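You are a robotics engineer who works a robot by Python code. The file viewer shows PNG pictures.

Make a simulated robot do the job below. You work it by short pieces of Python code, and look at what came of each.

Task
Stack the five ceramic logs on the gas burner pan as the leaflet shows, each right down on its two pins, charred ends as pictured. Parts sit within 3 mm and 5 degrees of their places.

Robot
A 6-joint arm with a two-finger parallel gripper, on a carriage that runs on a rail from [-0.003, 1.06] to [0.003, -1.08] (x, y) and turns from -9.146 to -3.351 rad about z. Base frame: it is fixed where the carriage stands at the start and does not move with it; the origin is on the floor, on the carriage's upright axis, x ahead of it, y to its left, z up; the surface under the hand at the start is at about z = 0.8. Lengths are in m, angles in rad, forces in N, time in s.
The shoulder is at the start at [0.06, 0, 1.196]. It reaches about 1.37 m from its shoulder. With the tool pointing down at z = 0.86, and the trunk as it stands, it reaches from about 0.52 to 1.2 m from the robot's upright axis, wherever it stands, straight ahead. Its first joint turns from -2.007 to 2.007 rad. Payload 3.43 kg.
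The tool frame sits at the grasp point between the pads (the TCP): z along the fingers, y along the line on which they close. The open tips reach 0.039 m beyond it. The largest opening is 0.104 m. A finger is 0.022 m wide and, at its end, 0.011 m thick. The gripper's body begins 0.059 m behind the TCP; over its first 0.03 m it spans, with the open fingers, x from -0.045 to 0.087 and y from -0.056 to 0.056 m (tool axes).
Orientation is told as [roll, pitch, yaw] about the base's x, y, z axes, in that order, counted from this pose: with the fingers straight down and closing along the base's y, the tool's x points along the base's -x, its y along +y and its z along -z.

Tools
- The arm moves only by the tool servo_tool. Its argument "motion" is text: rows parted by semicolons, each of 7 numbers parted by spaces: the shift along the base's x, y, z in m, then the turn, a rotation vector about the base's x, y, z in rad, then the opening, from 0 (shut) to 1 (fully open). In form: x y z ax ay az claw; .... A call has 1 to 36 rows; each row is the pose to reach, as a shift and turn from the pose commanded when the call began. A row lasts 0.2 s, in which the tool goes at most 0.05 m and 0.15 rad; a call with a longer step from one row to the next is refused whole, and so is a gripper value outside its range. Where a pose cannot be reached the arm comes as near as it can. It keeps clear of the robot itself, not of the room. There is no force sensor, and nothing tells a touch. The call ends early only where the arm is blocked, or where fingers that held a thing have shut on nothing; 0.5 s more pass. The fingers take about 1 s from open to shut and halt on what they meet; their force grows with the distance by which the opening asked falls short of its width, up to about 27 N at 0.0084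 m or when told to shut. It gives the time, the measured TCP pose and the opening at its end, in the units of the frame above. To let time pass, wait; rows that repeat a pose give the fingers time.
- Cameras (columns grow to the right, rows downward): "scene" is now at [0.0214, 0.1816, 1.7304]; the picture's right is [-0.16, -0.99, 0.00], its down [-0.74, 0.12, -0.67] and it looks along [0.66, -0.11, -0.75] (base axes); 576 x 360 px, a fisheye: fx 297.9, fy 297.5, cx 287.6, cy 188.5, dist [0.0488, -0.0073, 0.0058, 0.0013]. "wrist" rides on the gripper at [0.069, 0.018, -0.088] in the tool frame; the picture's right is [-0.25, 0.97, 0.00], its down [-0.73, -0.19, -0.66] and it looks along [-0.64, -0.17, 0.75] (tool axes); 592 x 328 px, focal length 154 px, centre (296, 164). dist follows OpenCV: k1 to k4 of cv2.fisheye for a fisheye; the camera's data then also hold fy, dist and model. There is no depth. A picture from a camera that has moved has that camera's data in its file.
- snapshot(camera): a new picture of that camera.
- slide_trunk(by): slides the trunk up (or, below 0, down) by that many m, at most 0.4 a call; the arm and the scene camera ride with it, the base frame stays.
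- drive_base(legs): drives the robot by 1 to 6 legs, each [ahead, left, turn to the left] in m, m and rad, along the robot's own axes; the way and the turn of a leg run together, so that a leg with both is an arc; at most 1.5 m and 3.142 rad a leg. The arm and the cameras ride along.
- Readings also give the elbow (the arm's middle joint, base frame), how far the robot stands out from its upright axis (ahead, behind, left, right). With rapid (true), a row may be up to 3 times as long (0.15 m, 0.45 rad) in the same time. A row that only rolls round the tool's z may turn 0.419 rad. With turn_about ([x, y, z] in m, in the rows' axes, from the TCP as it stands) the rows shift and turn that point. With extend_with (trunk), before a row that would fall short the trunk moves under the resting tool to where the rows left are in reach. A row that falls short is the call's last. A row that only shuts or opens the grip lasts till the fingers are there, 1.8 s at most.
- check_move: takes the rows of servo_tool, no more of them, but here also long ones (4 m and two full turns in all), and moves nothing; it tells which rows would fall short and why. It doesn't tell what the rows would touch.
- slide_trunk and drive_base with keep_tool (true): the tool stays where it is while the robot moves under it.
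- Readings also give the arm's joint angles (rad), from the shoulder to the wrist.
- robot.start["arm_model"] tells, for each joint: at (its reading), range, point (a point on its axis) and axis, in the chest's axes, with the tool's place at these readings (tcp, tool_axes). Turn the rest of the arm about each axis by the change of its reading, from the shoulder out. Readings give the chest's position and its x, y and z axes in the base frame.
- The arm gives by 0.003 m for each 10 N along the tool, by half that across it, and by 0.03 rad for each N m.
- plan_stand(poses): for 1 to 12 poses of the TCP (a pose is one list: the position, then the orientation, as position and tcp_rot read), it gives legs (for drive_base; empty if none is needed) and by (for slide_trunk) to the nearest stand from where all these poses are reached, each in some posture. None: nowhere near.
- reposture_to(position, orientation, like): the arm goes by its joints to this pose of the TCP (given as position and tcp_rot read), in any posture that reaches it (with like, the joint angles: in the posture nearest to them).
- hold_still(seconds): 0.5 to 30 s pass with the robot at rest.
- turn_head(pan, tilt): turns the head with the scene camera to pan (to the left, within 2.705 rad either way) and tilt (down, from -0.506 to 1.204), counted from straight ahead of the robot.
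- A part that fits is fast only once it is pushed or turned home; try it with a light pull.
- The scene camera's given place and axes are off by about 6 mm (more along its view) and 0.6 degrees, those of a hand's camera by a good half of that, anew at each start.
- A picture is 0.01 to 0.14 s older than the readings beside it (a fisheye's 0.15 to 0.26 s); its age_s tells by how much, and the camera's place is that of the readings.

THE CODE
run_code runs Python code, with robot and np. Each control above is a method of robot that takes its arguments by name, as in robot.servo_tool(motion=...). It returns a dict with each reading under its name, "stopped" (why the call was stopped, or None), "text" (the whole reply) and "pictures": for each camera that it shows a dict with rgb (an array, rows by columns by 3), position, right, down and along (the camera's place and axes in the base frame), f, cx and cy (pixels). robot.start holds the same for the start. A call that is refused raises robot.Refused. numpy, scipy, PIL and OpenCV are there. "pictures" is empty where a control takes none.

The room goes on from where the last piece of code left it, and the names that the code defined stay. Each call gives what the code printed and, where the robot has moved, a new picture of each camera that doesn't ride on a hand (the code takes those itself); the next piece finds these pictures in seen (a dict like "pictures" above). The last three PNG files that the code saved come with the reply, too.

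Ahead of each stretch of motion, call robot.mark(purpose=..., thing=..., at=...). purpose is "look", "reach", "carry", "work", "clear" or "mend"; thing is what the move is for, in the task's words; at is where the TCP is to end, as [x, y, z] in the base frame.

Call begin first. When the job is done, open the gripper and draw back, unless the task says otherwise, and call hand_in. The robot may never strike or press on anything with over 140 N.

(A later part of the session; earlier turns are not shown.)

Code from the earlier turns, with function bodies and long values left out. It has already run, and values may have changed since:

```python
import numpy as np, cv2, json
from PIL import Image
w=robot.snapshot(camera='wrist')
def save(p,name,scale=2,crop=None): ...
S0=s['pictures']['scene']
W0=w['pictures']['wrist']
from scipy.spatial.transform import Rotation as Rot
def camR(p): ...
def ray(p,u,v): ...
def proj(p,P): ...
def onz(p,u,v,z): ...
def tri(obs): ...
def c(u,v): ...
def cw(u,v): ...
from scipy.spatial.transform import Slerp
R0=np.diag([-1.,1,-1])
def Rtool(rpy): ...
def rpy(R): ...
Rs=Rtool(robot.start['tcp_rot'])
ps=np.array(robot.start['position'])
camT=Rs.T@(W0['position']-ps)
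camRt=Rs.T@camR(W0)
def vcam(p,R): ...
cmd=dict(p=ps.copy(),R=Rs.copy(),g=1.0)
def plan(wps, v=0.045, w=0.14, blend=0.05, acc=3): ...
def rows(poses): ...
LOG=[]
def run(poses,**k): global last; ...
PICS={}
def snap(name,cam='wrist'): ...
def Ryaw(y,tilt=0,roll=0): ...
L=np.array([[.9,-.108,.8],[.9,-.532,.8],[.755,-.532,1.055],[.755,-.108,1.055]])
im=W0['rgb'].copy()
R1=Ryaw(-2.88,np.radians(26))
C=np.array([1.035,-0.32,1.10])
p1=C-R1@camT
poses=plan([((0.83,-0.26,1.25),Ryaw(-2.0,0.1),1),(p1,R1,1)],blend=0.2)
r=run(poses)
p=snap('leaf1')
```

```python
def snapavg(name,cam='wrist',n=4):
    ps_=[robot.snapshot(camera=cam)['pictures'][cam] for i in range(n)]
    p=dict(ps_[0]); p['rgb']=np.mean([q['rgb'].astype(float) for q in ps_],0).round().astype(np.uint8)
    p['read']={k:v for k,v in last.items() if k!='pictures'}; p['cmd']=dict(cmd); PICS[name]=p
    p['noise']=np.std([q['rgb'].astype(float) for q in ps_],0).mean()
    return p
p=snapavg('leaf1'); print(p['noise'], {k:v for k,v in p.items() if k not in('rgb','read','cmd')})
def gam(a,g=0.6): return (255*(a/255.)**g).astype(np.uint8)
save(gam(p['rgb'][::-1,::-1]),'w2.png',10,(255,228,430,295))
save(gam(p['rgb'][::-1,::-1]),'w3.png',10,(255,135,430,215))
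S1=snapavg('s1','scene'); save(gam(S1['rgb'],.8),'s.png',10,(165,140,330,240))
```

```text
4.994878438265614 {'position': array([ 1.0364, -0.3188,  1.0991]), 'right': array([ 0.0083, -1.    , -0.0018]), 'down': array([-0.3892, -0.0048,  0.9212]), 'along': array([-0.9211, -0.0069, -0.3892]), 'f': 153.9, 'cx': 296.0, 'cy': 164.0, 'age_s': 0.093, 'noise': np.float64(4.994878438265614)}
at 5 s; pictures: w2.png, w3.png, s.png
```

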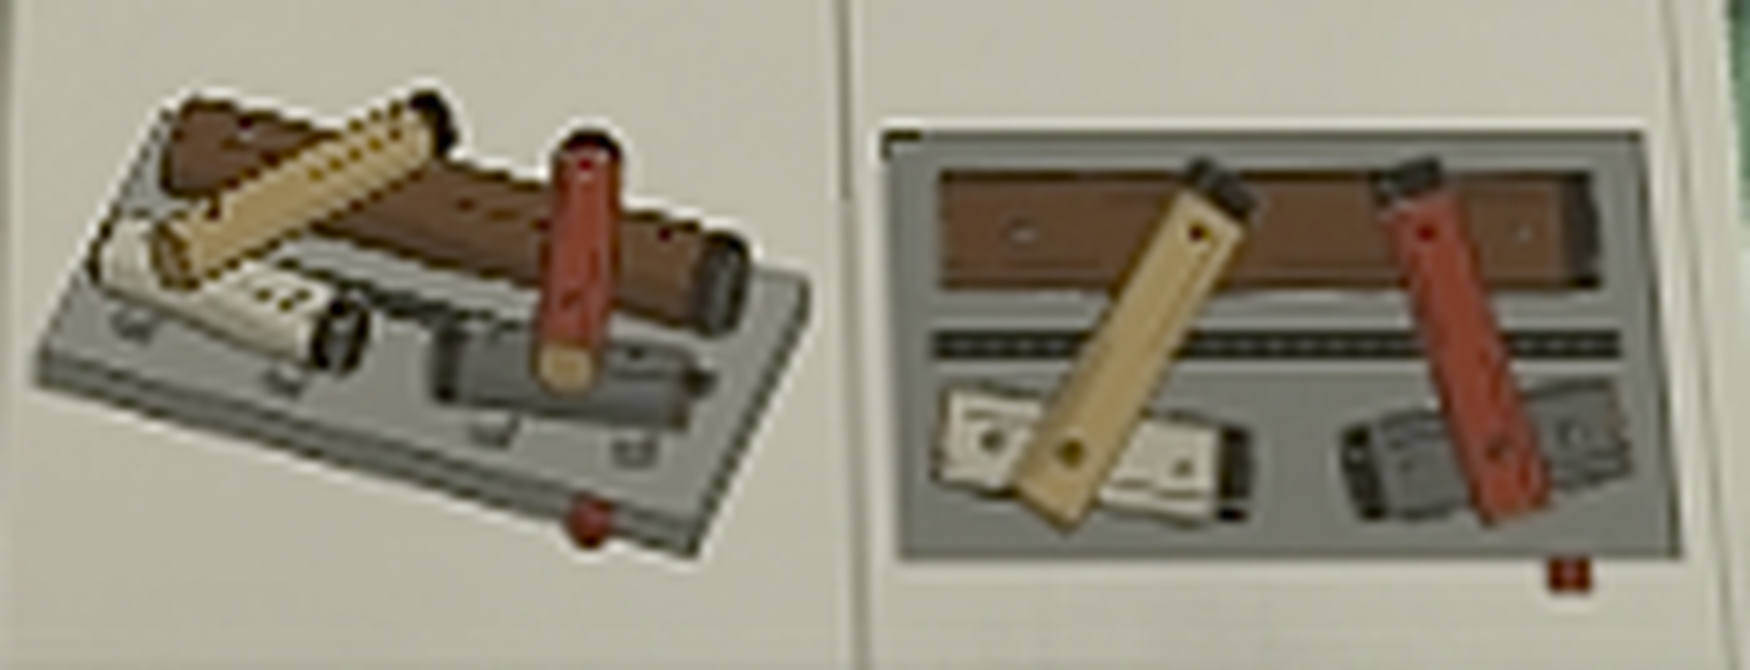

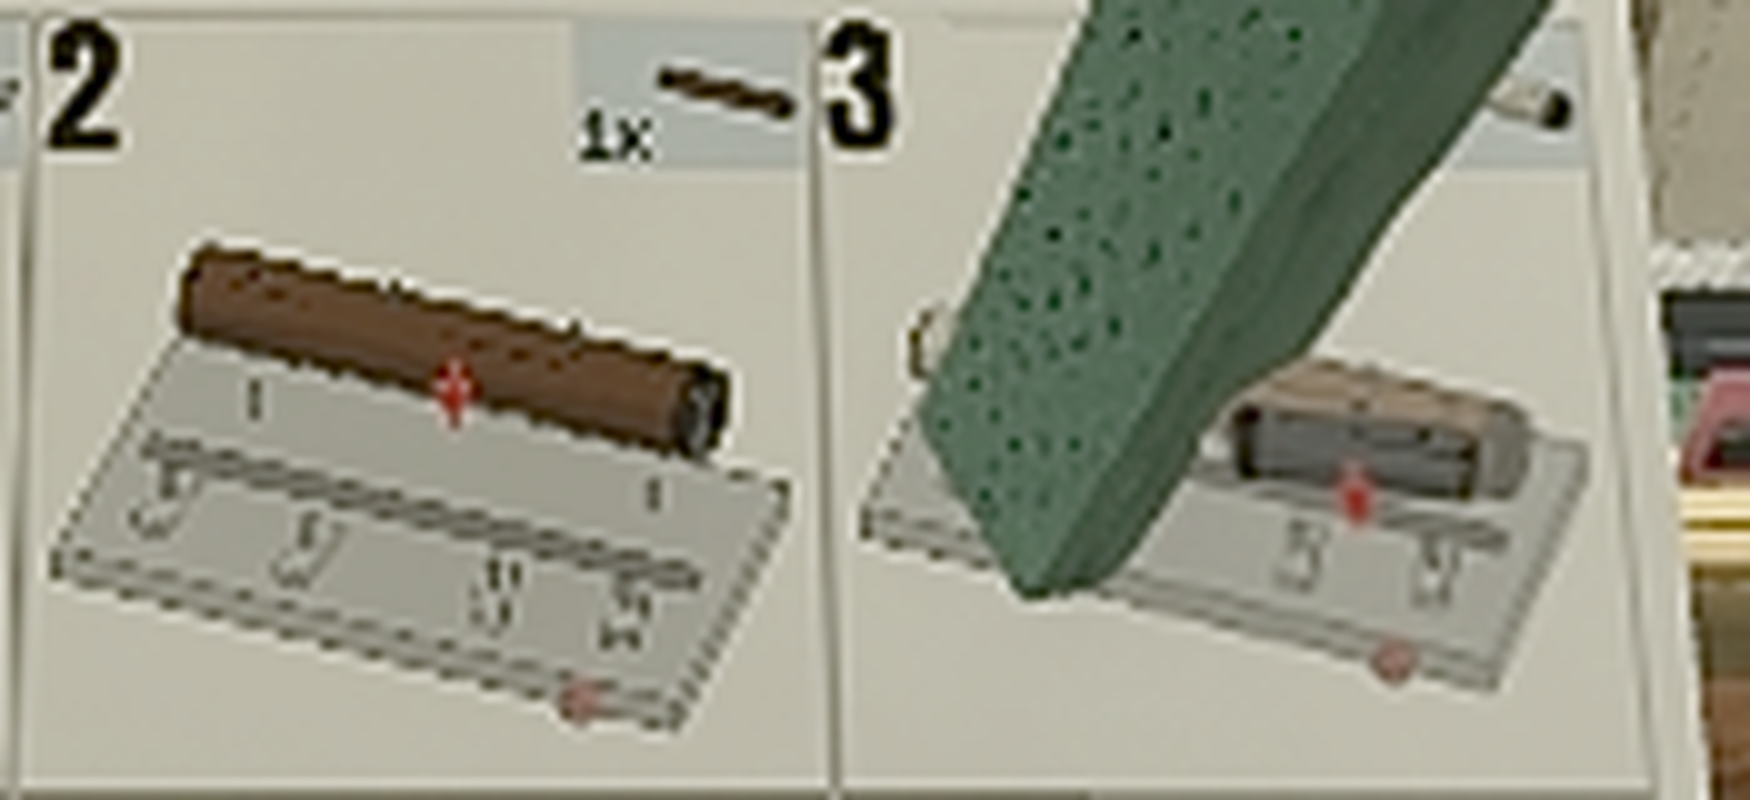

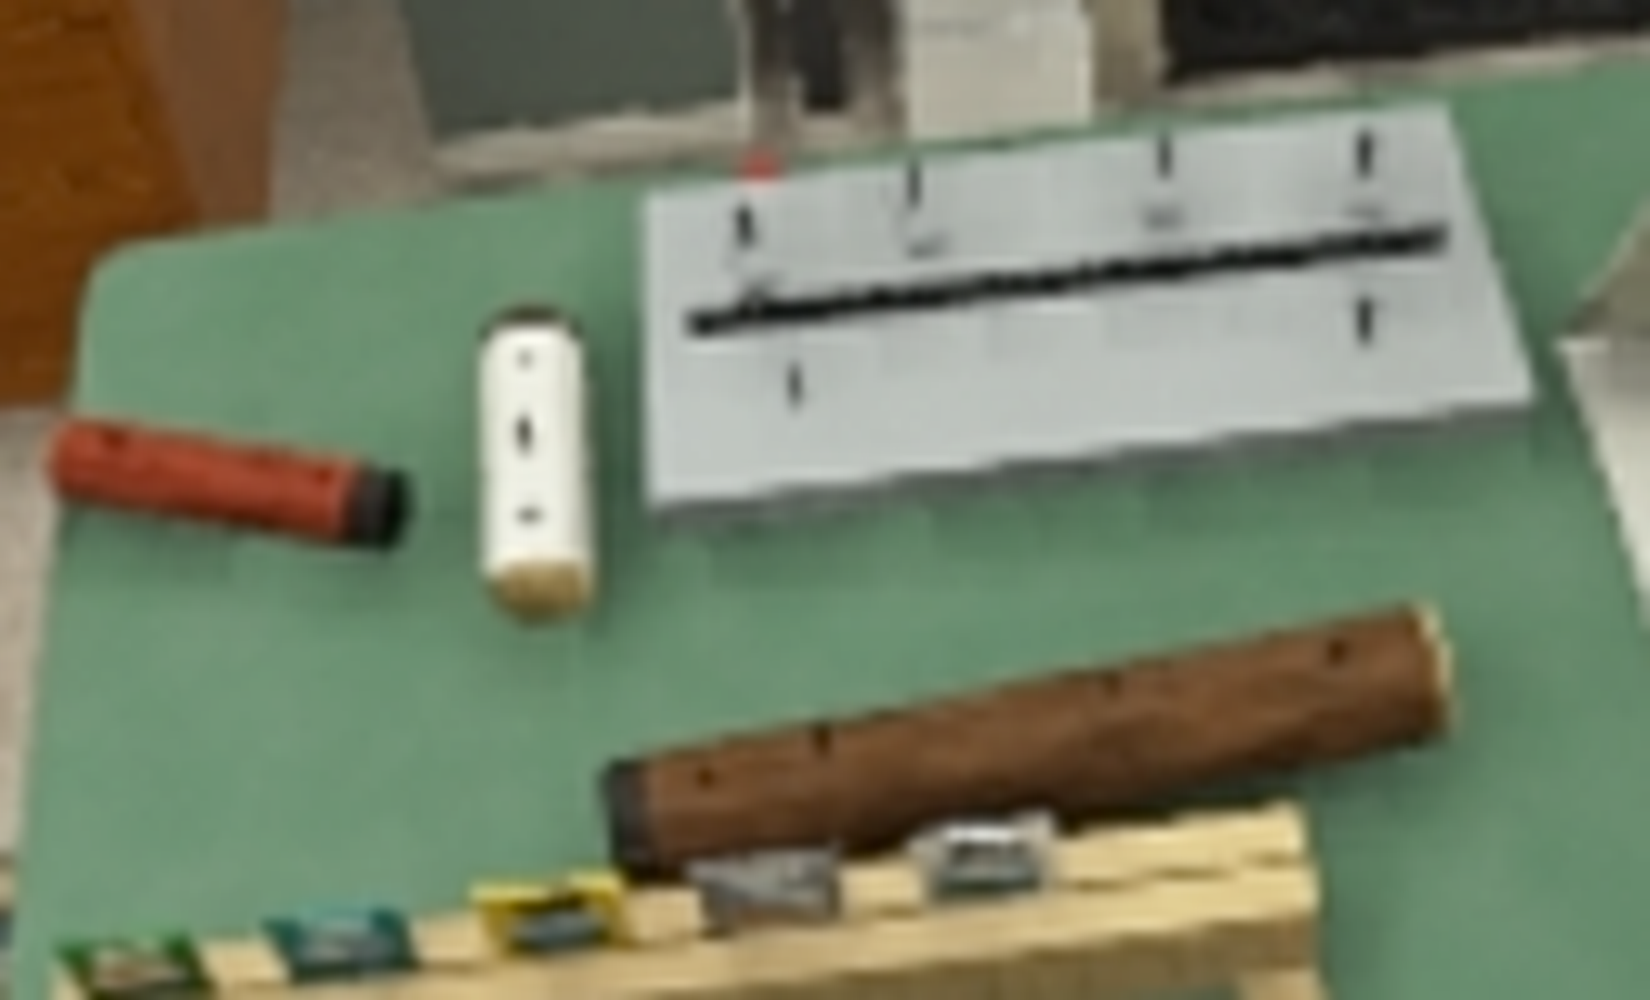

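```python
MASK=np.zeros((328,592),np.uint8)
for poly in ([(885,255),(915,250),(945,285),(975,290),(1165,470),(1155,495),(960,515),(1000,485),(885,330)],[(570,335),(590,335),(612,378),(530,568),(388,585),(420,525),(510,395),(535,385)],[(385,590),(1140,492),(1190,505),(1480,790),(1480,820),(170,820),(330,605)]):
    cv2.fillPoly(MASK,[(np.array(poly)/2.5).astype(np.int32)],255)
def c1(u,v): return (165+u/10-.5,140+v/10-.5)
E={}
for n,(u,v,z) in dict(pBm=(1365,342,.815),pBp=(795,405,.815),pW1=(1365,175,.82),pW2=(1163,178,.82),pG1=(913,207,.82),pG2=(745,248,.82),bh_p=(706,775,.845),bh_m=(1336,652,.845),bp_p=(822,755,.845),bp_m=(1113,697,.845),wh1=(529,514,.84),wh2=(526,357,.84),wp=(525,452,.84),rh1=(114,438,.83),rh2=(322,473,.83),c1=(648,500,.815),c2=(1533,395,.815),c3=(1447,102,.815),c4=(643,193,.815)).items():
    E[n]=onz(S1,*c1(u,v),z); print(n,E[n])
def cl(u,v): return (591-(u/3-.5),327-(v/3-.5))
Lf=PICS['leaf1']
print(tri([(S1,*c1(1533,395)),(Lf,*cl(1298,795))]))
print(tri([(S1,*c1(1367,298)),(Lf,*cl(1503,848))]))
print(tri([(S1,*c1(1365,340)),(Lf,*cl(1480,880))]))
print(tri([(S1,*c1(822,722)),(Lf,*cl(1514,589))]))
print(tri([(S1,*c1(1336,652)),(Lf,*cl(1298,617))]))
Rr=Rtool(last['tcp_rot']);print(Rr.T@(Lf['position']-last['position']),Rr.T@camR(Lf))
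def sim(p,R,pts,name='sim.png'):
    im=cv2.resize(np.dstack([MASK//3]*3),None,fx=2,fy=2)
    for n,P in pts.items():
        u,v=proj(vcam(np.array(p),R),P)[0]*2
        if abs(u)<5000 and abs(v)<5000:
            cv2.circle(im,(int(u),int(v)),4,(255,255,0),-1); cv2.putText(im,n,(int(u)+5,int(v)),0,.5,(255,255,255))
    Image.fromarray(im).save(name)
sim((0.93,0.07,0.93),Ryaw(-2.85),E,'a.png'); sim((0.70,0.15,0.92),Ryaw(-1.5),E,'b.png')
```

```text
pBm [ 0.9024 -0.0181  0.815 ]
pBp [0.9042 0.2279 0.815 ]
pW1 [ 1.0024 -0.0372  0.82  ]
pW2 [1.0148 0.0537 0.82  ]
pG1 [1.014  0.1676 0.82  ]
pG2 [0.9999 0.2444 0.82  ]
bh_p [0.6914 0.2714 0.845 ]
bh_m [0.7127 0.0304 0.845 ]
bp_p [0.6942 0.2277 0.845 ]
bp_m [0.7046 0.1171 0.845 ]
wh1 [0.837  0.3381 0.84  ]
wh2 [0.9271 0.3395 0.84  ]
wp [0.8717 0.3398 0.84  ]
rh1 [0.9192 0.5231 0.83  ]
rh2 [0.8834 0.4285 0.83  ]
c1 [0.8598 0.2923 0.815 ]
c2 [ 0.8602 -0.0828  0.815 ]
c3 [ 1.0521 -0.0862  0.815 ]
c4 [1.0503 0.2901 0.815 ]
(array([ 0.8515, -0.078 ,  0.8265]), [array([-0.47, -0.28]), array([1.67, 0.47])])
(array([ 0.8937, -0.0165,  0.8499]), [array([0.08, 0.08]), array([-0.57, -0.13])])
(array([ 0.8942, -0.0163,  0.8247]), [array([0.01, 0.02]), array([-0.13, -0.03])])
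(array([0.6946, 0.2257, 0.8644]), [array([-0.02, -0.01]), array([0.01, 0.01])])
(array([0.7118, 0.0308, 0.8463]), [array([-0.05, -0.02]), array([0.08, 0.01])])
[ 0.069   0.0178 -0.087 ] [[-0.2552 -0.7279 -0.6364]
 [ 0.9669 -0.1913 -0.1691]
 [ 0.0013 -0.6585  0.7526]]
at 5 s; pictures: a.png, b.png
```

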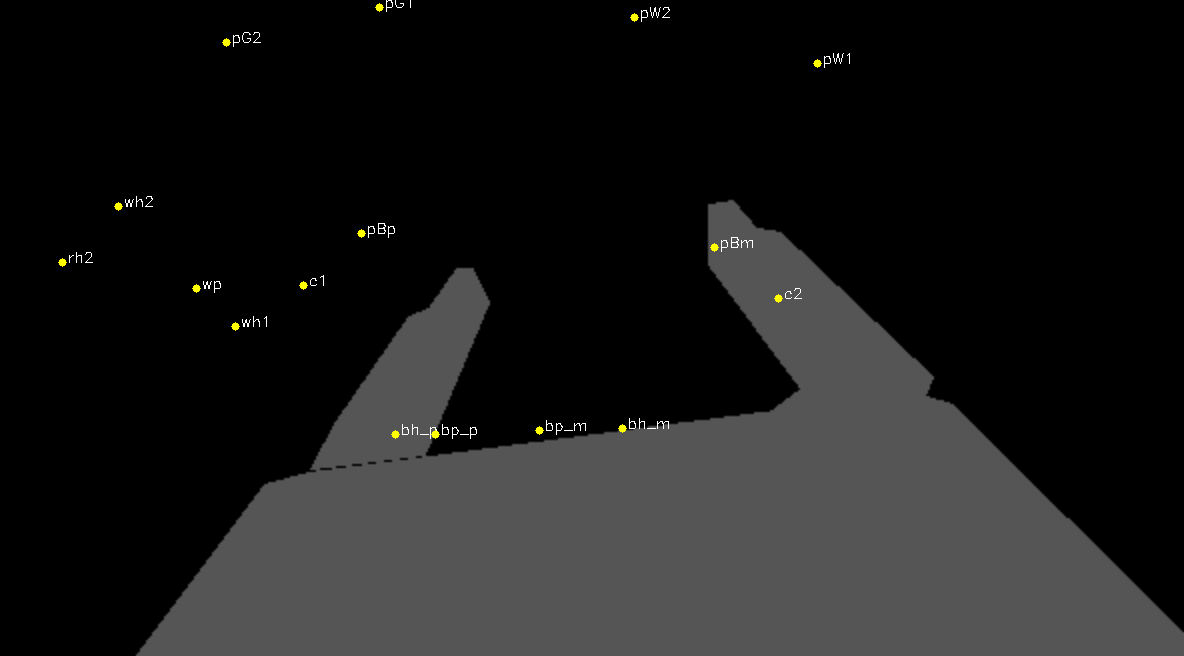

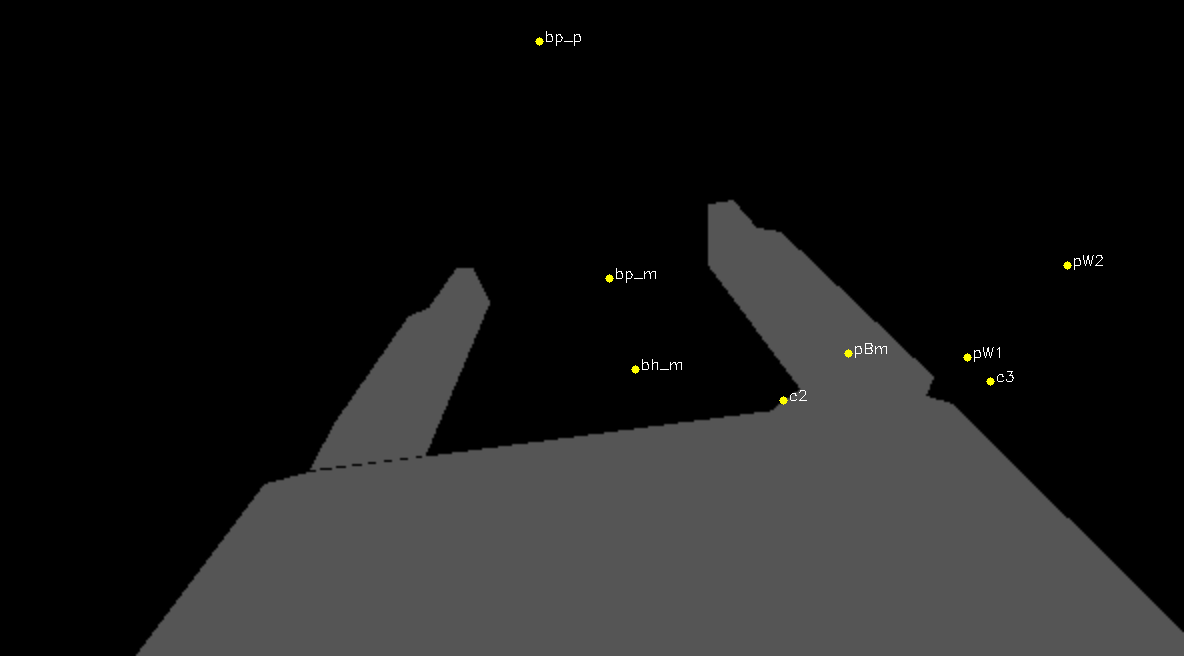

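```python
robot.mark(purpose='reach',thing='brown ceramic log',at=[0.702,0.15,0.845])
poses=plan([((0.955,0.03,0.95),Ryaw(-2.78),1)])
r=run(poses)
p=snapavg('A',n=6); save(gam(p['rgb'],.8),'w.png',3)
```

```text
t 7.8 rows 11 stopped None pos [0.9554, 0.0308, 0.9498] rot [0.003, -0.001, -2.782] gap 0.104 err [ 0.0004  0.0008 -0.0002] [-0.0032 -0.0001 -0.002 ] chest [-0.001, -0.0006, 1.1952]
at 8 s; pictures: scene, w.png
```

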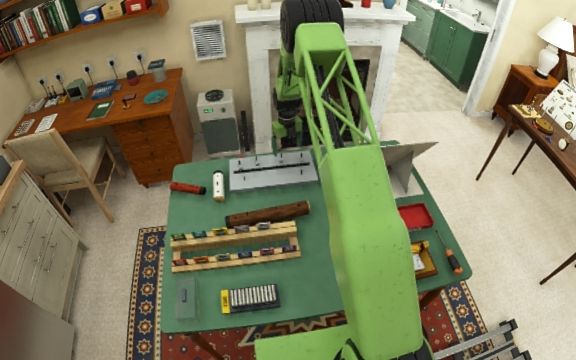

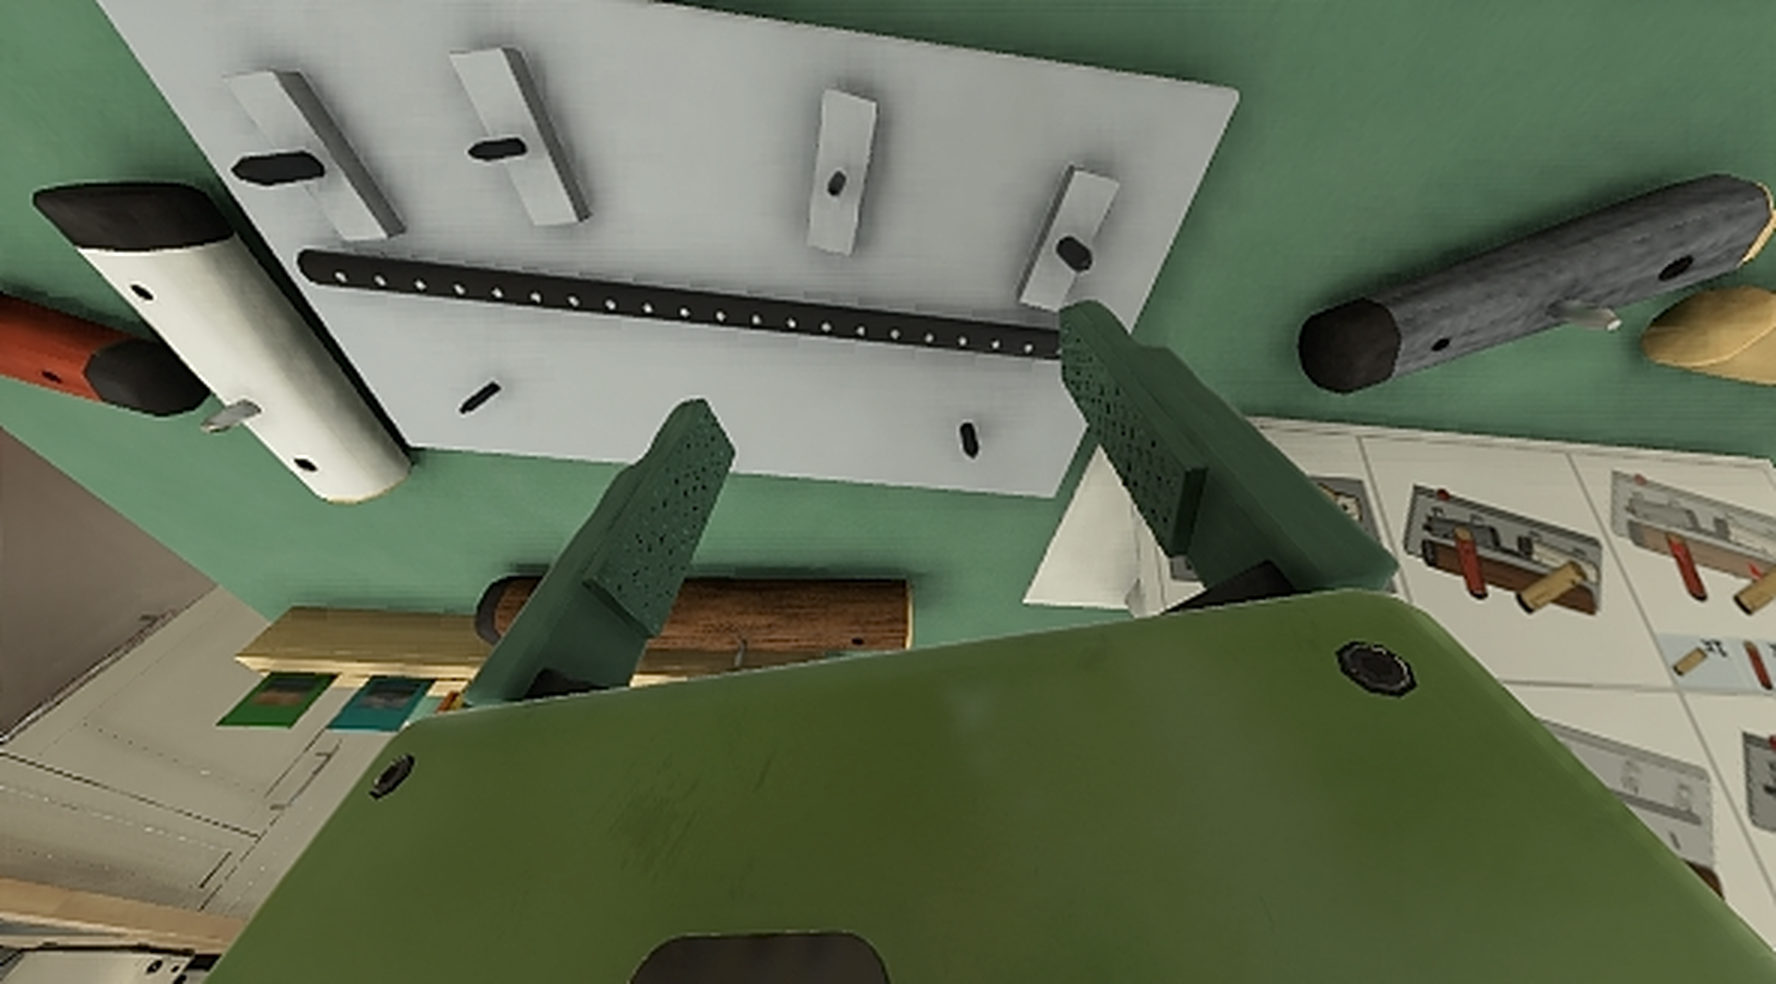

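```python
poses=plan([((0.765,0.135,0.94),Ryaw(-2.1),1)])
v=vcam(*poses[-1][:2])
for n in ['bh_p','bh_m','bp_p','bp_m','pBm','pW1']:
    u=proj(v,E[n])[0]; print(n,u,MASK[int(np.clip(u[1],0,327)),int(np.clip(u[0],0,591))])
r=run(poses)
p=snapavg('B',n=6); save(gam(p['rgb'],.8),'w.png',3)
```

```text
bh_p [147.676   63.5192] 0
bh_m [318.0935 173.8041] 0
bp_p [193.1903  93.9135] 0
bp_m [274.9232 146.1642] 0
pBm [443.9966 107.2877] 0
pW1 [554.842   58.0556] 0
t 9.7 rows 7 stopped None pos [0.7662, 0.1356, 0.9389] rot [0.0, -0.002, -2.096] gap 0.104 err [ 0.0012  0.0006 -0.0011] [-0.0017  0.001   0.004 ] chest [-0.0008, -0.0007, 1.1952]
at 10 s; pictures: scene, w.png
```

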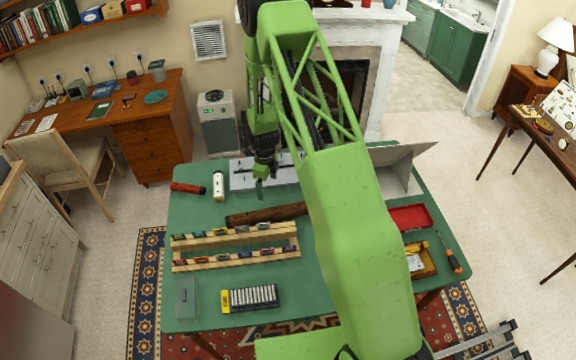

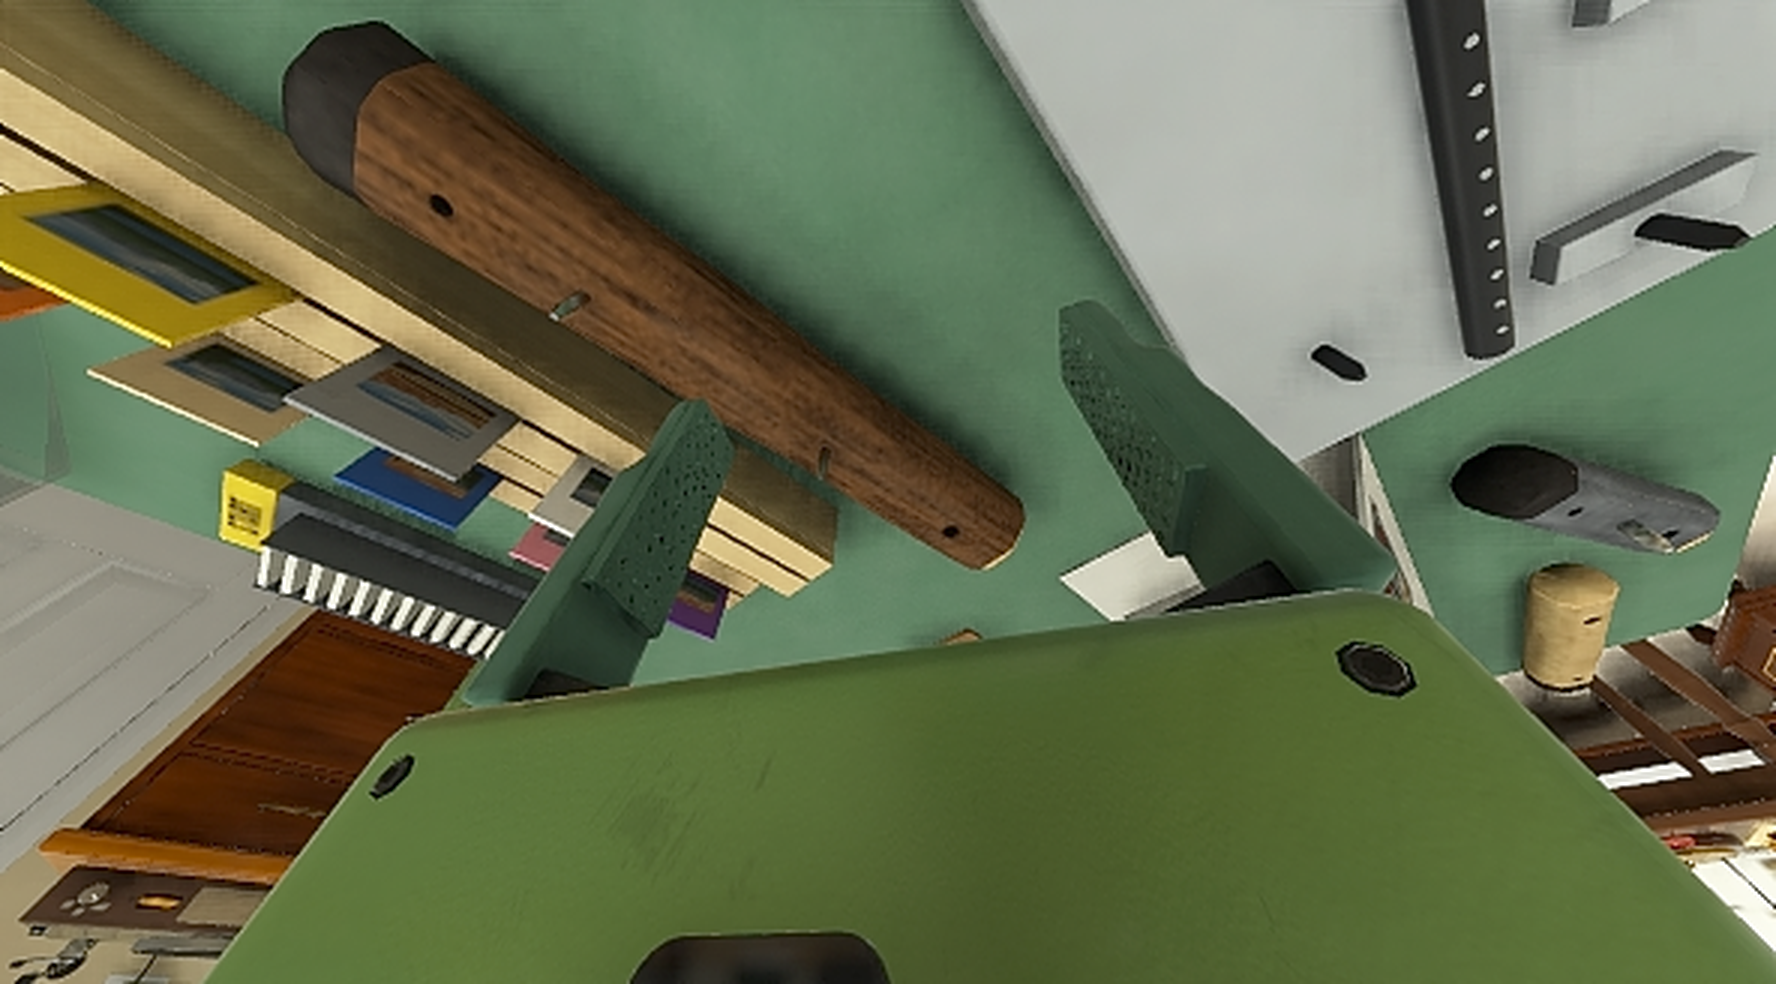

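```python
def tiles(items,name='t.png',h=16,sc=12,cols=4,g=.7,interp=cv2.INTER_CUBIC):
    # items: (pic name, u, v [, overlay list of Nx2 arrays])
    T=[]
    for it in items:
        n,u,v=it[:3]; u=int(round(u));v=int(round(v))
        a=np.pad(gam(PICS[n]['rgb'],g),((h,h),(h,h),(0,0)))
        t=a[max(v,0):max(v,0)+2*h,max(u,0):max(u,0)+2*h]
        if t.shape[:2]!=(2*h,2*h): t=np.zeros((2*h,2*h,3),np.uint8)
        t=cv2.resize(t,None,fx=sc,fy=sc,interpolation=interp)
        if len(it)>3:
            for o in it[3]:
                q=((np.atleast_2d(o)-(u-h,v-h)+.5)*sc-.5).round().astype(np.int32)
                if len(q)==1: cv2.drawMarker(t,tuple(int(x) for x in q[0]),(0,255,255),cv2.MARKER_CROSS,12,1)
                else: cv2.polylines(t,[q],True,(255,0,0),1)
        cv2.putText(t,'%s %d,%d'%(n,u,v),(3,14),0,.5,(255,255,0)); T.append(t)
    while len(T)%cols: T.append(np.zeros_like(T[0]))
    Image.fromarray(np.vstack([np.hstack(T[i:i+cols]) for i in range(0,len(T),cols)])).save(name)
f3=lambda u,v:(u/3-.5,v/3-.5)
tiles([('A',*f3(*x)) for x in [(278,168),(497,150),(836,183),(1074,253),(480,397),(968,440)]]+[('B',*f3(*x)) for x in [(1338,362),(1690,233),(441,205),(951,531),(570,306)]]+[('leaf1',*cl(1490,866))],h=20,sc=10)
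for n in ['leaf1','A','B']:
    p=PICS[n]; Rr=Rtool(p['read']['tcp_rot']); print(n,Rr.T@(p['position']-p['read']['position']),Rot.from_matrix(Rr.T@camR(p)@camRt.T).as_rotvec(), '| cmd', p['cmd']['R'].T@(p['position']-p['cmd']['p']),Rot.from_matrix(p['cmd']['R'].T@camR(p)@camRt.T).as_rotvec())
```

```text
leaf1 [ 0.069   0.0178 -0.087 ] [ 0.0021 -0.0006  0.0021] | cmd [ 0.0696  0.017  -0.0872] [-0.0015  0.     -0.0026]
A [ 0.0676  0.019  -0.0872] [-0.0004  0.0037  0.0001] | cmd [ 0.0683  0.0182 -0.087 ] [-0.0034  0.0027  0.0021]
B [ 0.0667  0.0183 -0.088 ] [ 0.0017  0.0012 -0.0014] | cmd [ 0.0681  0.0188 -0.0868] [ 0.0017 -0.0008 -0.0054]
at 10 s; pictures: t.png
```

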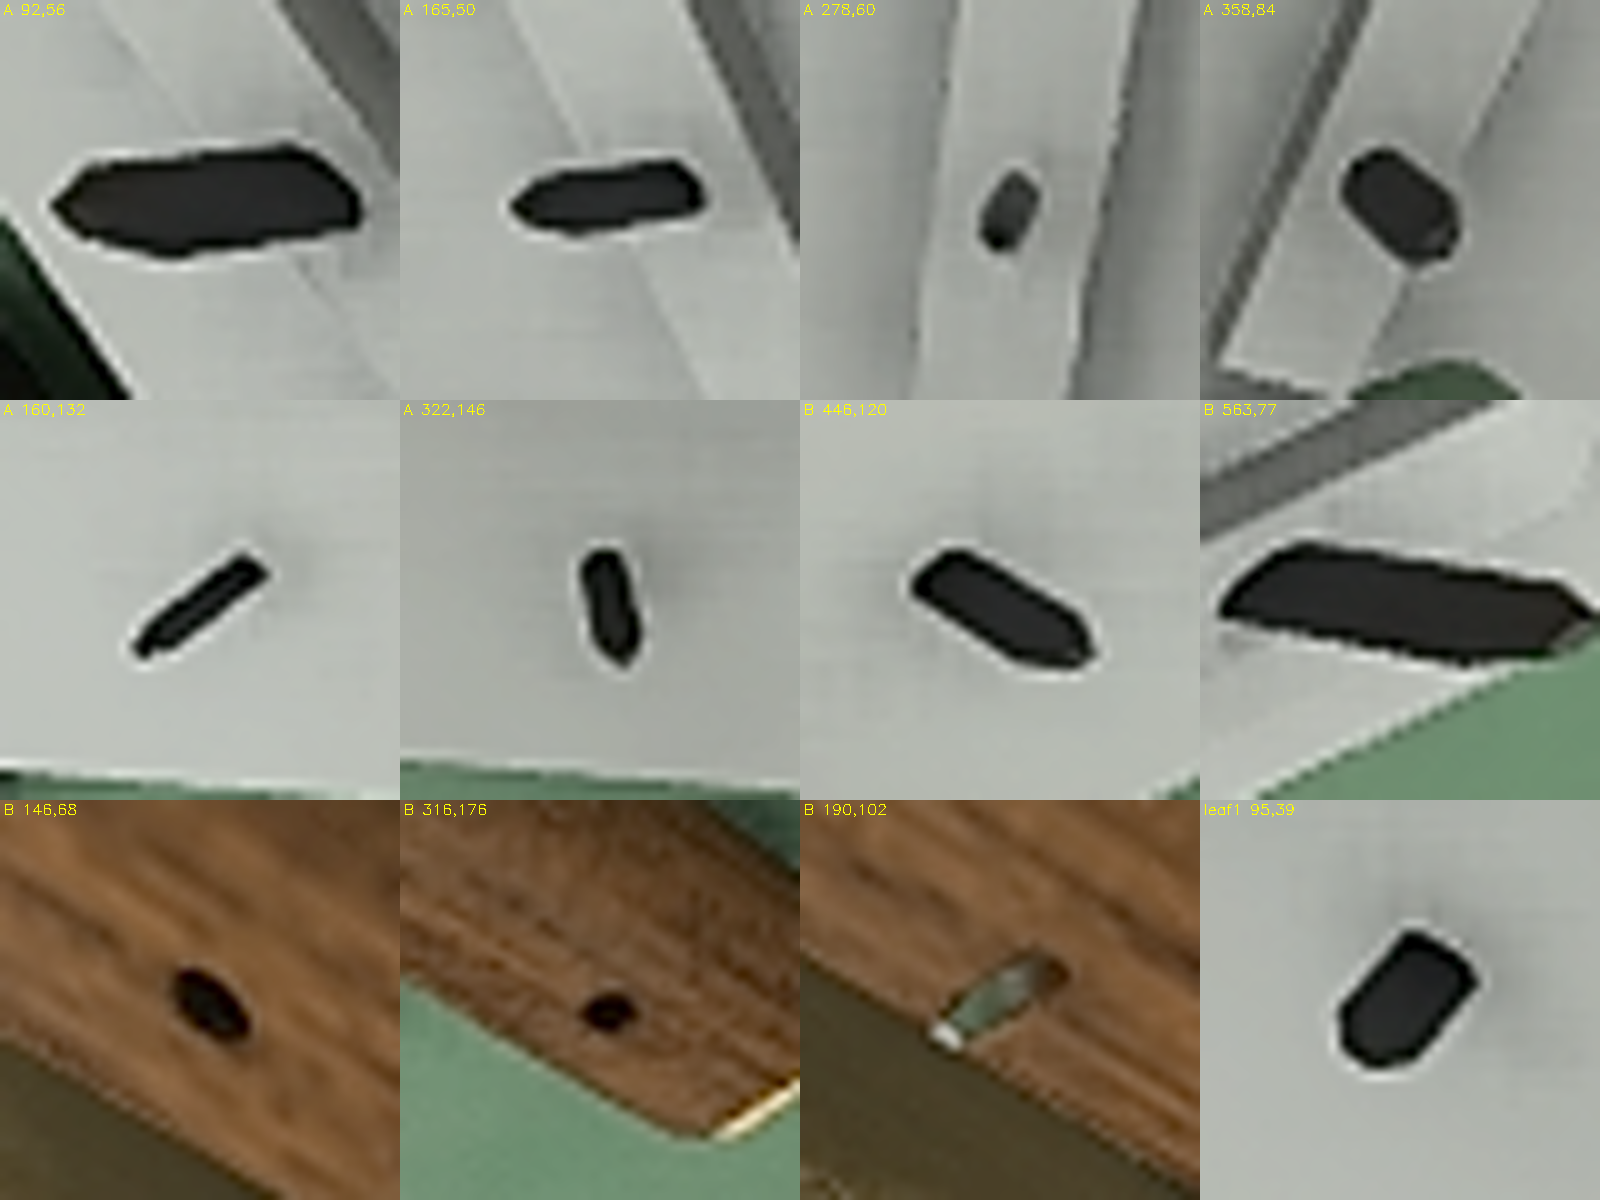

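```python
from scipy.ndimage import map_coordinates, gaussian_filter, label
camT=np.array([0.0682,0.0182,-0.0874]); camRt=Rot.from_rotvec([0.0008,0.001,0.0002]).as_matrix()@Rot.from_matrix(camRt).as_matrix()
X={}; FAC={}
def rv(v): return cv2.Rodrigues(np.array(v,float))[0]
def var(n,v,sig=None):
    X[n]=np.array(v,float).ravel()
    if sig is not None:
        v0=X[n].copy(); s=np.array(sig,float); FAC['prior_'+n]=([n],lambda x:(x-v0)/s)
def solve(it=8,verbose=True):
    global COV,IDX
    names=list(X); IDX={}; k=0
    for n in names: IDX[n]=slice(k,k+len(X[n])); k+=len(X[n])
    for _ in range(it):
        H=np.eye(k)*1e-2; b=np.zeros(k); cost=0; m=0
        for fn,(vs,f) in FAC.items():
            a=[X[v] for v in vs]; r=np.ravel(f(*a)); J=[]; ix=[]
            for i,v in enumerate(vs):
                for j in range(len(a[i])):
                    aa=list(a); aa[i]=a[i].copy(); aa[i][j]+=1e-6
                    J.append((np.ravel(f(*aa))-r)/1e-6); ix.append(IDX[v].start+j)
            J=np.array(J).T; wt=1/np.sqrt(1+(r/2.5)**2) if not fn.startswith('prior') else np.ones(len(r))
            H[np.ix_(ix,ix)]+=J.T@(J*wt[:,None]); b[ix]+=J.T@(r*wt); cost+=(r*r*wt).sum(); m+=len(r)
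        d=-np.linalg.solve(H,b)
        for n in names: X[n]=X[n]+d[IDX[n]]
        if abs(d).max()<2e-6: break
    COV=np.linalg.inv(H)
    if verbose:
        print('cost',round(cost,1),'dof',m-k)
        for fn,(vs,f) in FAC.items():
            r=np.ravel(f(*[X[v] for v in vs]))
            if np.sqrt((r*r).mean())>2 : print('  BAD',fn,np.round(r,1))
def show(*ns):
    for n in ns: print(n,X[n],'+-',np.round(np.sqrt(np.diag(COV)[IDX[n]])*1000,2))
var('he',np.zeros(8),[.003]*3+[.006]*3+[.002,.001]); var('sc',np.zeros(6),[.006]*3+[.01]*3)
def addpic(n):
    p=PICS[n]
    if p.get('model')=='fisheye':
        p['R']=Rot.from_matrix(camR(p)).as_matrix(); var('T'+n,np.zeros(6),[.0005]*3+[.001]*3); return
    R=Rot.from_matrix(camR(p)@camRt.T).as_matrix(); t=p['position']-R@camT; p['tR'],p['tp']=R,t
    var('T'+n,np.zeros(6),[.0004]*3+[.0015]*3)
    rd=p['read']
    if 'position' in rd:
        d=np.r_[np.array(rd['position'])-t,Rot.from_matrix(Rtool(rd['tcp_rot'])@R.T).as_rotvec()]
        FAC['prior_read'+n]=(['T'+n],lambda x:(x-d)/([.0006]*3+[.002]*3))
def toolpose(n,T=None):
    p=PICS[n]; T=X['T'+n] if T is None else T
    return p['tp']+T[:3], rv(T[3:])@p['tR']
def cv_(n): return ['sc' if PICS[n].get('model')=='fisheye' else 'he','T'+n]
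def cam(n,he=None,T=None):
    p=PICS[n]
    if he is None: he,T=[X[v] for v in cv_(n)]
    if p.get('model')=='fisheye':
        M=rv(he[3:]+T[3:])@p['R']; return dict(position=p['position']+he[:3]+T[:3],right=M[:,0],down=M[:,1],along=M[:,2],f=p['f'],fy=p['fy'],cx=p['cx'],cy=p['cy'],dist=p['dist'],model='fisheye')
    return wcam(*toolpose(n,T),he)
def wcam(t,R,he=None):
    he=X['he'] if he is None else he
    M=R@rv(he[3:6])@camRt
    return dict(position=t+R@(camT+he[:3]),right=M[:,0],down=M[:,1],along=M[:,2],f=153.9*(1+he[6]),cx=295.5,cy=163.5)
def obs(n,key,vs,g,uv,sig=.35):
    uv=np.array(uv,float); FAC[f'pt_{n}_{key}']=(cv_(n)+vs,lambda he,T,*a:(proj(cam(n,he,T),g(*a))-uv)/sig)
def obspt(n,v,uv,sig=.35): obs(n,v,[v],lambda x:x[:3],uv,sig)
def gray(n): return PICS[n]['rgb'].astype(float).mean(2)
def blob(n,u,v,dark=True,h=22,th=None,img=None,up=6):
    G=gray(n) if img is None else img
    ax=np.arange(-h*up,h*up+1)/up; uu,vv=np.meshgrid(u+ax,v+ax); P=map_coordinates(gaussian_filter(G,.5),[vv,uu],order=1,mode='nearest')
    if not dark: P=-P
    c=h*up; sub=P[c-up*2:c+up*2+1,c-up*2:c+up*2+1]; i,j=np.unravel_index(sub.argmin(),sub.shape); i+=c-2*up; j+=c-2*up
    lo=P[i,j]; t=(lo+np.median(P))/2 if th is None else (th if dark else -th)
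    for _ in range(3):
        Lb,_n=label(P<t); m=Lb==Lb[i,j]
        if th is not None: break
        m8=m.astype(np.uint8); ring=(cv2.dilate(m8,np.ones((5*up+1,)*2))>0)&~(cv2.dilate(m8,np.ones((3*up+1,)*2))>0)
        t=(np.percentile(P[m],25)+np.median(P[ring]))/2
    ct=max(cv2.findContours(m.astype(np.uint8),cv2.RETR_EXTERNAL,cv2.CHAIN_APPROX_NONE)[0],key=len)[:,0,:]/up+(u-h,v-h)
    return np.array([uu[m].mean(),vv[m].mean()]),ct
ang=np.linspace(0,2*np.pi,32,endpoint=False); CIR=np.c_[np.cos(ang),np.sin(ang),0*ang]; DIRS=CIR[::2,:2]
def pinpts(x,y,z0,h,r,tl,rt): 
    return np.vstack([CIR*r+(x,y,z0),CIR*r+(x,y,z0+h-tl),CIR*rt+(x,y,z0+h)])
def obssil(n,key,vs,g,ct,sig=.45,keep=None):
    D=DIRS if keep is None else DIRS[keep(DIRS)]
    s=(ct@D.T).max(0)+.08; FAC[f'sil_{n}_{key}']=(cv_(n)+vs,lambda he,T,*a:((proj(cam(n,he,T),g(*a))@D.T).max(0)-s)/sig)
def edgepts(n,a,b,N=12,w=4,img=None,sign=0):
    G=gaussian_filter(gray(n) if img is None else img,.6); a=np.array(a,float);b=np.array(b,float); d=(b-a)/np.linalg.norm(b-a); nr=np.array([-d[1],d[0]]); out=[]
    seg=np.linalg.norm(b-a)/N; s=np.arange(-w,w+.01,.1)
    for i in range(N):
        c=a+d*seg*(i+.5); t=np.arange(-seg/2,seg/2+.01,.5)
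        Q=c+t[:,None,None]*d+s[None,:,None]*nr; pr=map_coordinates(G,[Q[...,1],Q[...,0]],order=3,mode='nearest').mean(0)
        g=np.gradient(pr); g=abs(g) if sign==0 else sign*g; k=g.argmax(); m=(abs(s-s[k])<1.5)&(g>g[k]*.4)
        out.append(c+nr*(s[m]*g[m]).sum()/g[m].sum())
    return np.array(out)
def obsline(n,key,vs,g,pts,sig=.5):
    def f(he,T,*a):
        c=cam(n,he,T); P,Q=g(*a); nr=camR(c).T@np.cross(P-c['position'],Q-c['position'])
        return (np.c_[pts-(c['cx'],c['cy']),np.full(len(pts),c['f'])]@nr)/np.hypot(nr[0],nr[1])/sig
    FAC[f'ln_{n}_{key}']=(cv_(n)+vs,f)
PICS['w0']['read']=robot.start
for n in ['w0','leaf1','A','B','s1']: addpic(n)
var('pan',[.948,.103,.823,0,.095,.187],[.05]*6)
def corner(p,sx,sy): return p[:3]+rv([0,0,p[3]])@np.array([sx*p[4],sy*p[5],0])
EDG=dict(near=((-1,-1),(-1,1)),far=((1,-1),(1,1)),ym=((-1,-1),(1,-1)),yp=((-1,1),(1,1)))
def panedge(n,e,a,b,N=5,tag=''):
    pts=edgepts(n,a,b,N,w=3); obsline(n,'pan'+e+tag,['pan'],lambda p:(corner(p,*EDG[e][0]),corner(p,*EDG[e][1])),pts,.4)
panedge('A','far',f3(700,8),f3(1220,86)); panedge('A','ym',f3(1232,110),f3(1140,315)); panedge('A','near',f3(745,473),f3(1040,496),3); panedge('A','near',f3(430,448),f3(620,463),3,'b'); panedge('A','yp',f3(105,10),f3(400,435))
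panedge('B','near',f3(975,10),f3(1165,330)); panedge('B','ym',f3(1320,447),f3(1720,256))
panedge('leaf1','near',cl(1320,795),cl(1770,799)); panedge('leaf1','ym',cl(1305,808),cl(1420,972))
for k,(sx,sy,u,v) in enumerate([(-1,1,648,500),(-1,-1,1533,395),(1,-1,1447,102),(1,1,643,193)]):
    obs('s1','c%d'%k,['pan'],lambda p,sx=sx,sy=sy:corner(p,sx,sy),c1(u,v),.7)
PA=[(1028,348),(996,344),(962,341),(929,338),(895,334),(861,331),(826,327),(792,324),(756,320),(721,316),(684,312),(648,308),(611,304),(573,301),(536,297),(498,293),(459,289),(420,285),(380,281),(340,276)]
PB=[(1503,330),(1501,304),(1497,275),(1494,245),(1490,211),(1486,174),(1482,134),(1477,90),(1472,41)]
var('port',[.955,-.04,.835,0,.015],[.05]*5)
def port(p,i): return p[:3]+np.outer(i,[-np.sin(p[3]),np.cos(p[3]),0])*p[4]
for n,PP in(('A',PA),('B',PB)):
    uv=[blob(n,*f3(*q),dark=False,h=3,th=80)[0] for q in PP]; obs(n,'ports',['port'],lambda p,k=len(PP):port(p,np.arange(k)),uv,.4)
var('taper',[.005,.002],[.003,.002])
def pinm(x,t): return pinpts(*x[:5],t[0],x[4]-t[1])
for k,z,r_ in [('pBm',.824,.004),('pBp',.824,.003),('pW1',.83,.005),('pW2',.83,.003),('pG1',.83,.003),('pG2',.83,.005)]: var(k,[E[k][0]-.007,E[k][1],z,.025,r_],[.03,.03,.01,.01,.003])
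def obspin(n,k,uv,**kw): obssil(n,k,[k,'taper'],pinm,blob(n,*uv,**kw)[1])
for k,x in zip(['pG2','pG1','pW2','pW1','pBp','pBm'],[(278,168),(497,150),(836,183),(1074,253),(480,397),(968,440)]): obspin('A',k,f3(*x))
obspin('B','pBm',f3(1338,362)); obspin('B','pW1',f3(1690,233),th=75); obspin('leaf1','pBm',cl(1490,866))
FAC['onpan']=(['pan','pBm','pBp'],lambda p,a,b:np.array([a[2]-p[2],b[2]-p[2],a[3]-b[3]])/.0001)
FAC['same']=(['pW1','pW2','pG1','pG2'],lambda a,b,c,d:np.r_[a[2:4]-b[2:4],a[2:4]-c[2:4],a[2:4]-d[2:4]]/.0001)
for k,x in dict(pBm=(1365,320),pBp=(795,386),pW1=(1366,152),pW2=(1163,157),pG1=(913,187),pG2=(745,226)).items():
    obs('s1',k,[k],lambda x:x[:3]+(0,0,x[3]*.47),blob('s1',*c1(*x),h=4)[0],.5)
for k in ['bh_p','bh_m','wh1','wh2','rh2','rh1']: var(k,E[k],[.03,.03,.01])
for n,k,uv in [('B','bh_p',f3(441,205)),('B','bh_m',f3(951,531)),('A','bh_m',f3(857,641)),('leaf1','bh_m',cl(1298,617)),('A','wh1',f3(305,464)),('A','wh2',f3(142,292)),('A','rh2',f3(52,376))]:
    c_=blob(n,*uv,h=7)[0]; print(n,k,c_-uv); obspt(n,k,c_)
for k,x in dict(bh_p=(706,775),bh_m=(1336,652),wh1=(529,514),wh2=(526,357),rh1=(114,438),rh2=(322,473)).items(): obspt('s1',k,c1(*x),.5)
FAC['lev']=(['bh_p','bh_m','wh1','wh2','rh1','rh2'],lambda a,b,c,d,e,f:np.array([a[2]-b[2],c[2]-d[2],e[2]-f[2]])/.0004)
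var('stand',[.715,-.108,.802],[.03]*3)
for n,uv in [('A',f3(1025,602)),('B',f3(1060,578)),('s1',c(912,438)),('w0',cw(920,527))]: obspt(n,'stand',uv,.7)
solve(15); show('he','sc','TA','TB','Tleaf1','pan','port','taper','pBm','pBp','pW1','pW2','pG1','pG2','bh_p','bh_m','wh1','wh2','rh1','rh2','stand')
for a,b in [('pBm','pBp'),('bh_m','bh_p'),('pW1','pW2'),('wh1','wh2')]: print(a,b,np.linalg.norm(X[a][:2]-X[b][:2]))
```

```text
B bh_p [0.0263 0.4293]
B bh_m [0.0731 0.3185]
A bh_m [0.4466 0.2562]
leaf1 bh_m [ 0.1705 -0.4232]
A wh1 [0.2282 0.357 ]
A wh2 [0.0268 0.2263]
A rh2 [-0.109   0.3972]
cost 752.8 dof 333
  BAD pt_A_ports [ 3.7  3.2  3.6  3.   3.3  2.8  3.1  2.3  3.6  2.7  3.1  2.4  3.2  2.3
  2.4  1.9  2.5  1.8  2.4  1.6  2.1  1.6  1.6  1.3  1.5  1.   1.1  0.7
  0.7  0.5  0.4  0.2 -0.3 -0.2 -0.6 -0.1 -0.8 -0.2 -1.6 -0.4]
  BAD pt_B_ports [ -0.5 -11.1  -1.  -11.7  -0.6 -12.4  -0.5 -13.6  -0.4 -14.7  -0.3 -15.9
  -0.3 -17.4  -0.  -19.1  -0.1 -21.1]
  BAD pt_A_bh_m [-3.3 -0.8]
he [ 0.0041  0.0038 -0.0039 -0.0007 -0.0029 -0.0035  0.0049  0.    ] +- [1.61 1.2  1.68 1.49 2.31 2.45 1.79 1.  ]
sc [ 0.0021  0.0004  0.0003 -0.0032 -0.0013 -0.0045] +- [4.37 4.92 4.85 4.18 4.12 3.79]
TA [-0.0004 -0.0002 -0.0012  0.0022  0.0014  0.0016] +- [0.32 0.31 0.3  1.06 1.13 1.03]
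TB [ 0.0002  0.0009  0.0008 -0.0031 -0.0031 -0.0022] +- [0.32 0.32 0.31 1.13 1.14 1.04]
Tleaf1 [ 0.0002 -0.0002  0.0004  0.0016 -0.0011  0.0002] +- [0.33 0.33 0.33 1.1  1.17 1.11]
pan [0.9479 0.0976 0.8286 0.0011 0.0945 0.1846] +- [1.23 1.33 1.89 2.91 0.35 0.61]
port [ 0.9493 -0.0391  0.8444 -0.0039  0.0149] +- [1.2  1.11 1.89 2.89 0.06]
taper [0.0022 0.0007] +- [0.77 0.22]
pBm [ 0.8982 -0.0222  0.8286  0.0229  0.0036] +- [1.05 1.05 1.89 0.44 0.12]
pBp [0.896  0.2181 0.8286 0.0229 0.0023] +- [1.28 1.58 1.89 0.45 0.19]
pW1 [ 0.9922 -0.0379  0.8416  0.0237  0.0035] +- [1.3  1.17 1.94 0.39 0.13]
pW2 [1.0038 0.0487 0.8416 0.0237 0.0021] +- [1.35 1.3  1.95 0.41 0.12]
pG1 [1.0013 0.1577 0.8416 0.0237 0.0021] +- [1.43 1.54 1.95 0.4  0.13]
pG2 [0.9881 0.2314 0.8416 0.0237 0.0034] +- [1.48 1.75 1.95 0.4  0.14]
bh_p [0.6925 0.2701 0.8494] +- [1.29 1.6  1.99]
bh_m [0.7138 0.0249 0.8494] +- [0.96 1.12 1.97]
wh1 [0.8423 0.3315 0.8397] +- [1.72 2.2  2.08]
wh2 [0.9329 0.3344 0.8398] +- [1.65 2.27 2.08]
rh1 [0.9192 0.5147 0.8352] +- [4.04 3.43 2.21]
rh2 [0.8828 0.4208 0.8352] +- [1.82 2.76 2.17]
stand [ 0.7138 -0.1153  0.8036] +- [1.51 1.67 2.67]
pBm pBp 0.24032409149211045
bh_m bh_p 0.24614250656207462
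pW1 pW2 0.0873795535278547
wh1 wh2 0.09066026594897487
at 10 s; pictures: none, as the robot has not moved
```

```python
uv=[blob('A',*f3(*q),dark=False,h=3,th=80)[0] for q in PA]; obs('A','ports',['port'],lambda p:port(p,np.arange(20)+1),uv,.4)
solve(15); show('he','sc','TA','TB','Tleaf1','pan','port','taper','pBm','pBp','pW1','pW2','pG1','pG2','bh_p','bh_m','wh1','wh2','rh1','rh2','stand')
for a,b in [('pBm','pBp'),('bh_m','bh_p'),('pW1','pW2'),('wh1','wh2')]: print(a,b,np.linalg.norm(X[a][:2]-X[b][:2]))
```

```text
cost 56.2 dof 333
  BAD pt_s1_pW2 [0.1 3.2]
  BAD pt_s1_pG1 [0.4 3.2]
he [-0.0018  0.0015  0.0021  0.0002 -0.0029  0.0026  0.0012  0.    ] +- [1.55 1.17 1.66 1.44 2.26 2.43 1.77 1.  ]
sc [ 0.0031 -0.0032  0.0001  0.0016  0.0038 -0.0045] +- [4.36 4.86 4.82 4.15 4.1  3.74]
TA [-0.      0.0005  0.      0.001   0.0012  0.0001] +- [0.32 0.31 0.3  1.05 1.13 1.01]
TB [ 0.0003  0.0004 -0.0001 -0.0005 -0.0006 -0.0013] +- [0.32 0.32 0.3  1.12 1.13 1.02]
Tleaf1 [-0.0001 -0.0004  0.0001 -0.0001 -0.0005  0.0013] +- [0.32 0.33 0.33 1.1  1.17 1.11]
pan [ 0.9423  0.0987  0.8245 -0.0052  0.0948  0.1846] +- [1.19 1.31 1.87 2.87 0.34 0.6 ]
port [ 0.9431 -0.0515  0.8365 -0.0056  0.015 ] +- [1.13 1.06 1.88 2.78 0.06]
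taper [0.0051 0.0019] +- [0.63 0.24]
pBm [ 0.8912 -0.0212  0.8246  0.0243  0.0037] +- [0.99 1.03 1.87 0.44 0.12]
pBp [0.892  0.22   0.8245 0.0243 0.0024] +- [1.25 1.56 1.87 0.45 0.19]
pW1 [ 0.9846 -0.0392  0.8355  0.0244  0.0037] +- [1.22 1.14 1.92 0.39 0.12]
pW2 [0.9978 0.0499 0.8355 0.0244 0.0023] +- [1.3  1.28 1.92 0.4  0.11]
pG1 [0.9963 0.1605 0.8355 0.0244 0.0025] +- [1.39 1.51 1.92 0.4  0.13]
pG2 [0.9837 0.2349 0.8354 0.0244 0.0038] +- [1.45 1.72 1.92 0.4  0.14]
bh_p [0.6897 0.2658 0.8464] +- [1.27 1.56 1.97]
bh_m [0.7096 0.0257 0.8465] +- [0.92 1.08 1.95]
wh1 [0.8396 0.3331 0.836 ] +- [1.7  2.2  2.07]
wh2 [0.9299 0.3351 0.8361] +- [1.63 2.26 2.08]
rh1 [0.9162 0.5156 0.8314] +- [4.01 3.42 2.2 ]
rh2 [0.8805 0.422  0.8314] +- [1.8  2.76 2.17]
stand [ 0.7092 -0.1132  0.8012] +- [1.45 1.59 2.65]
pBm pBp 0.24123045619314654
bh_m bh_p 0.24098633342329012
pW1 pW2 0.09010781090655423
wh1 wh2 0.09035534676622271
at 10 s; pictures: none, as the robot has not moved
```

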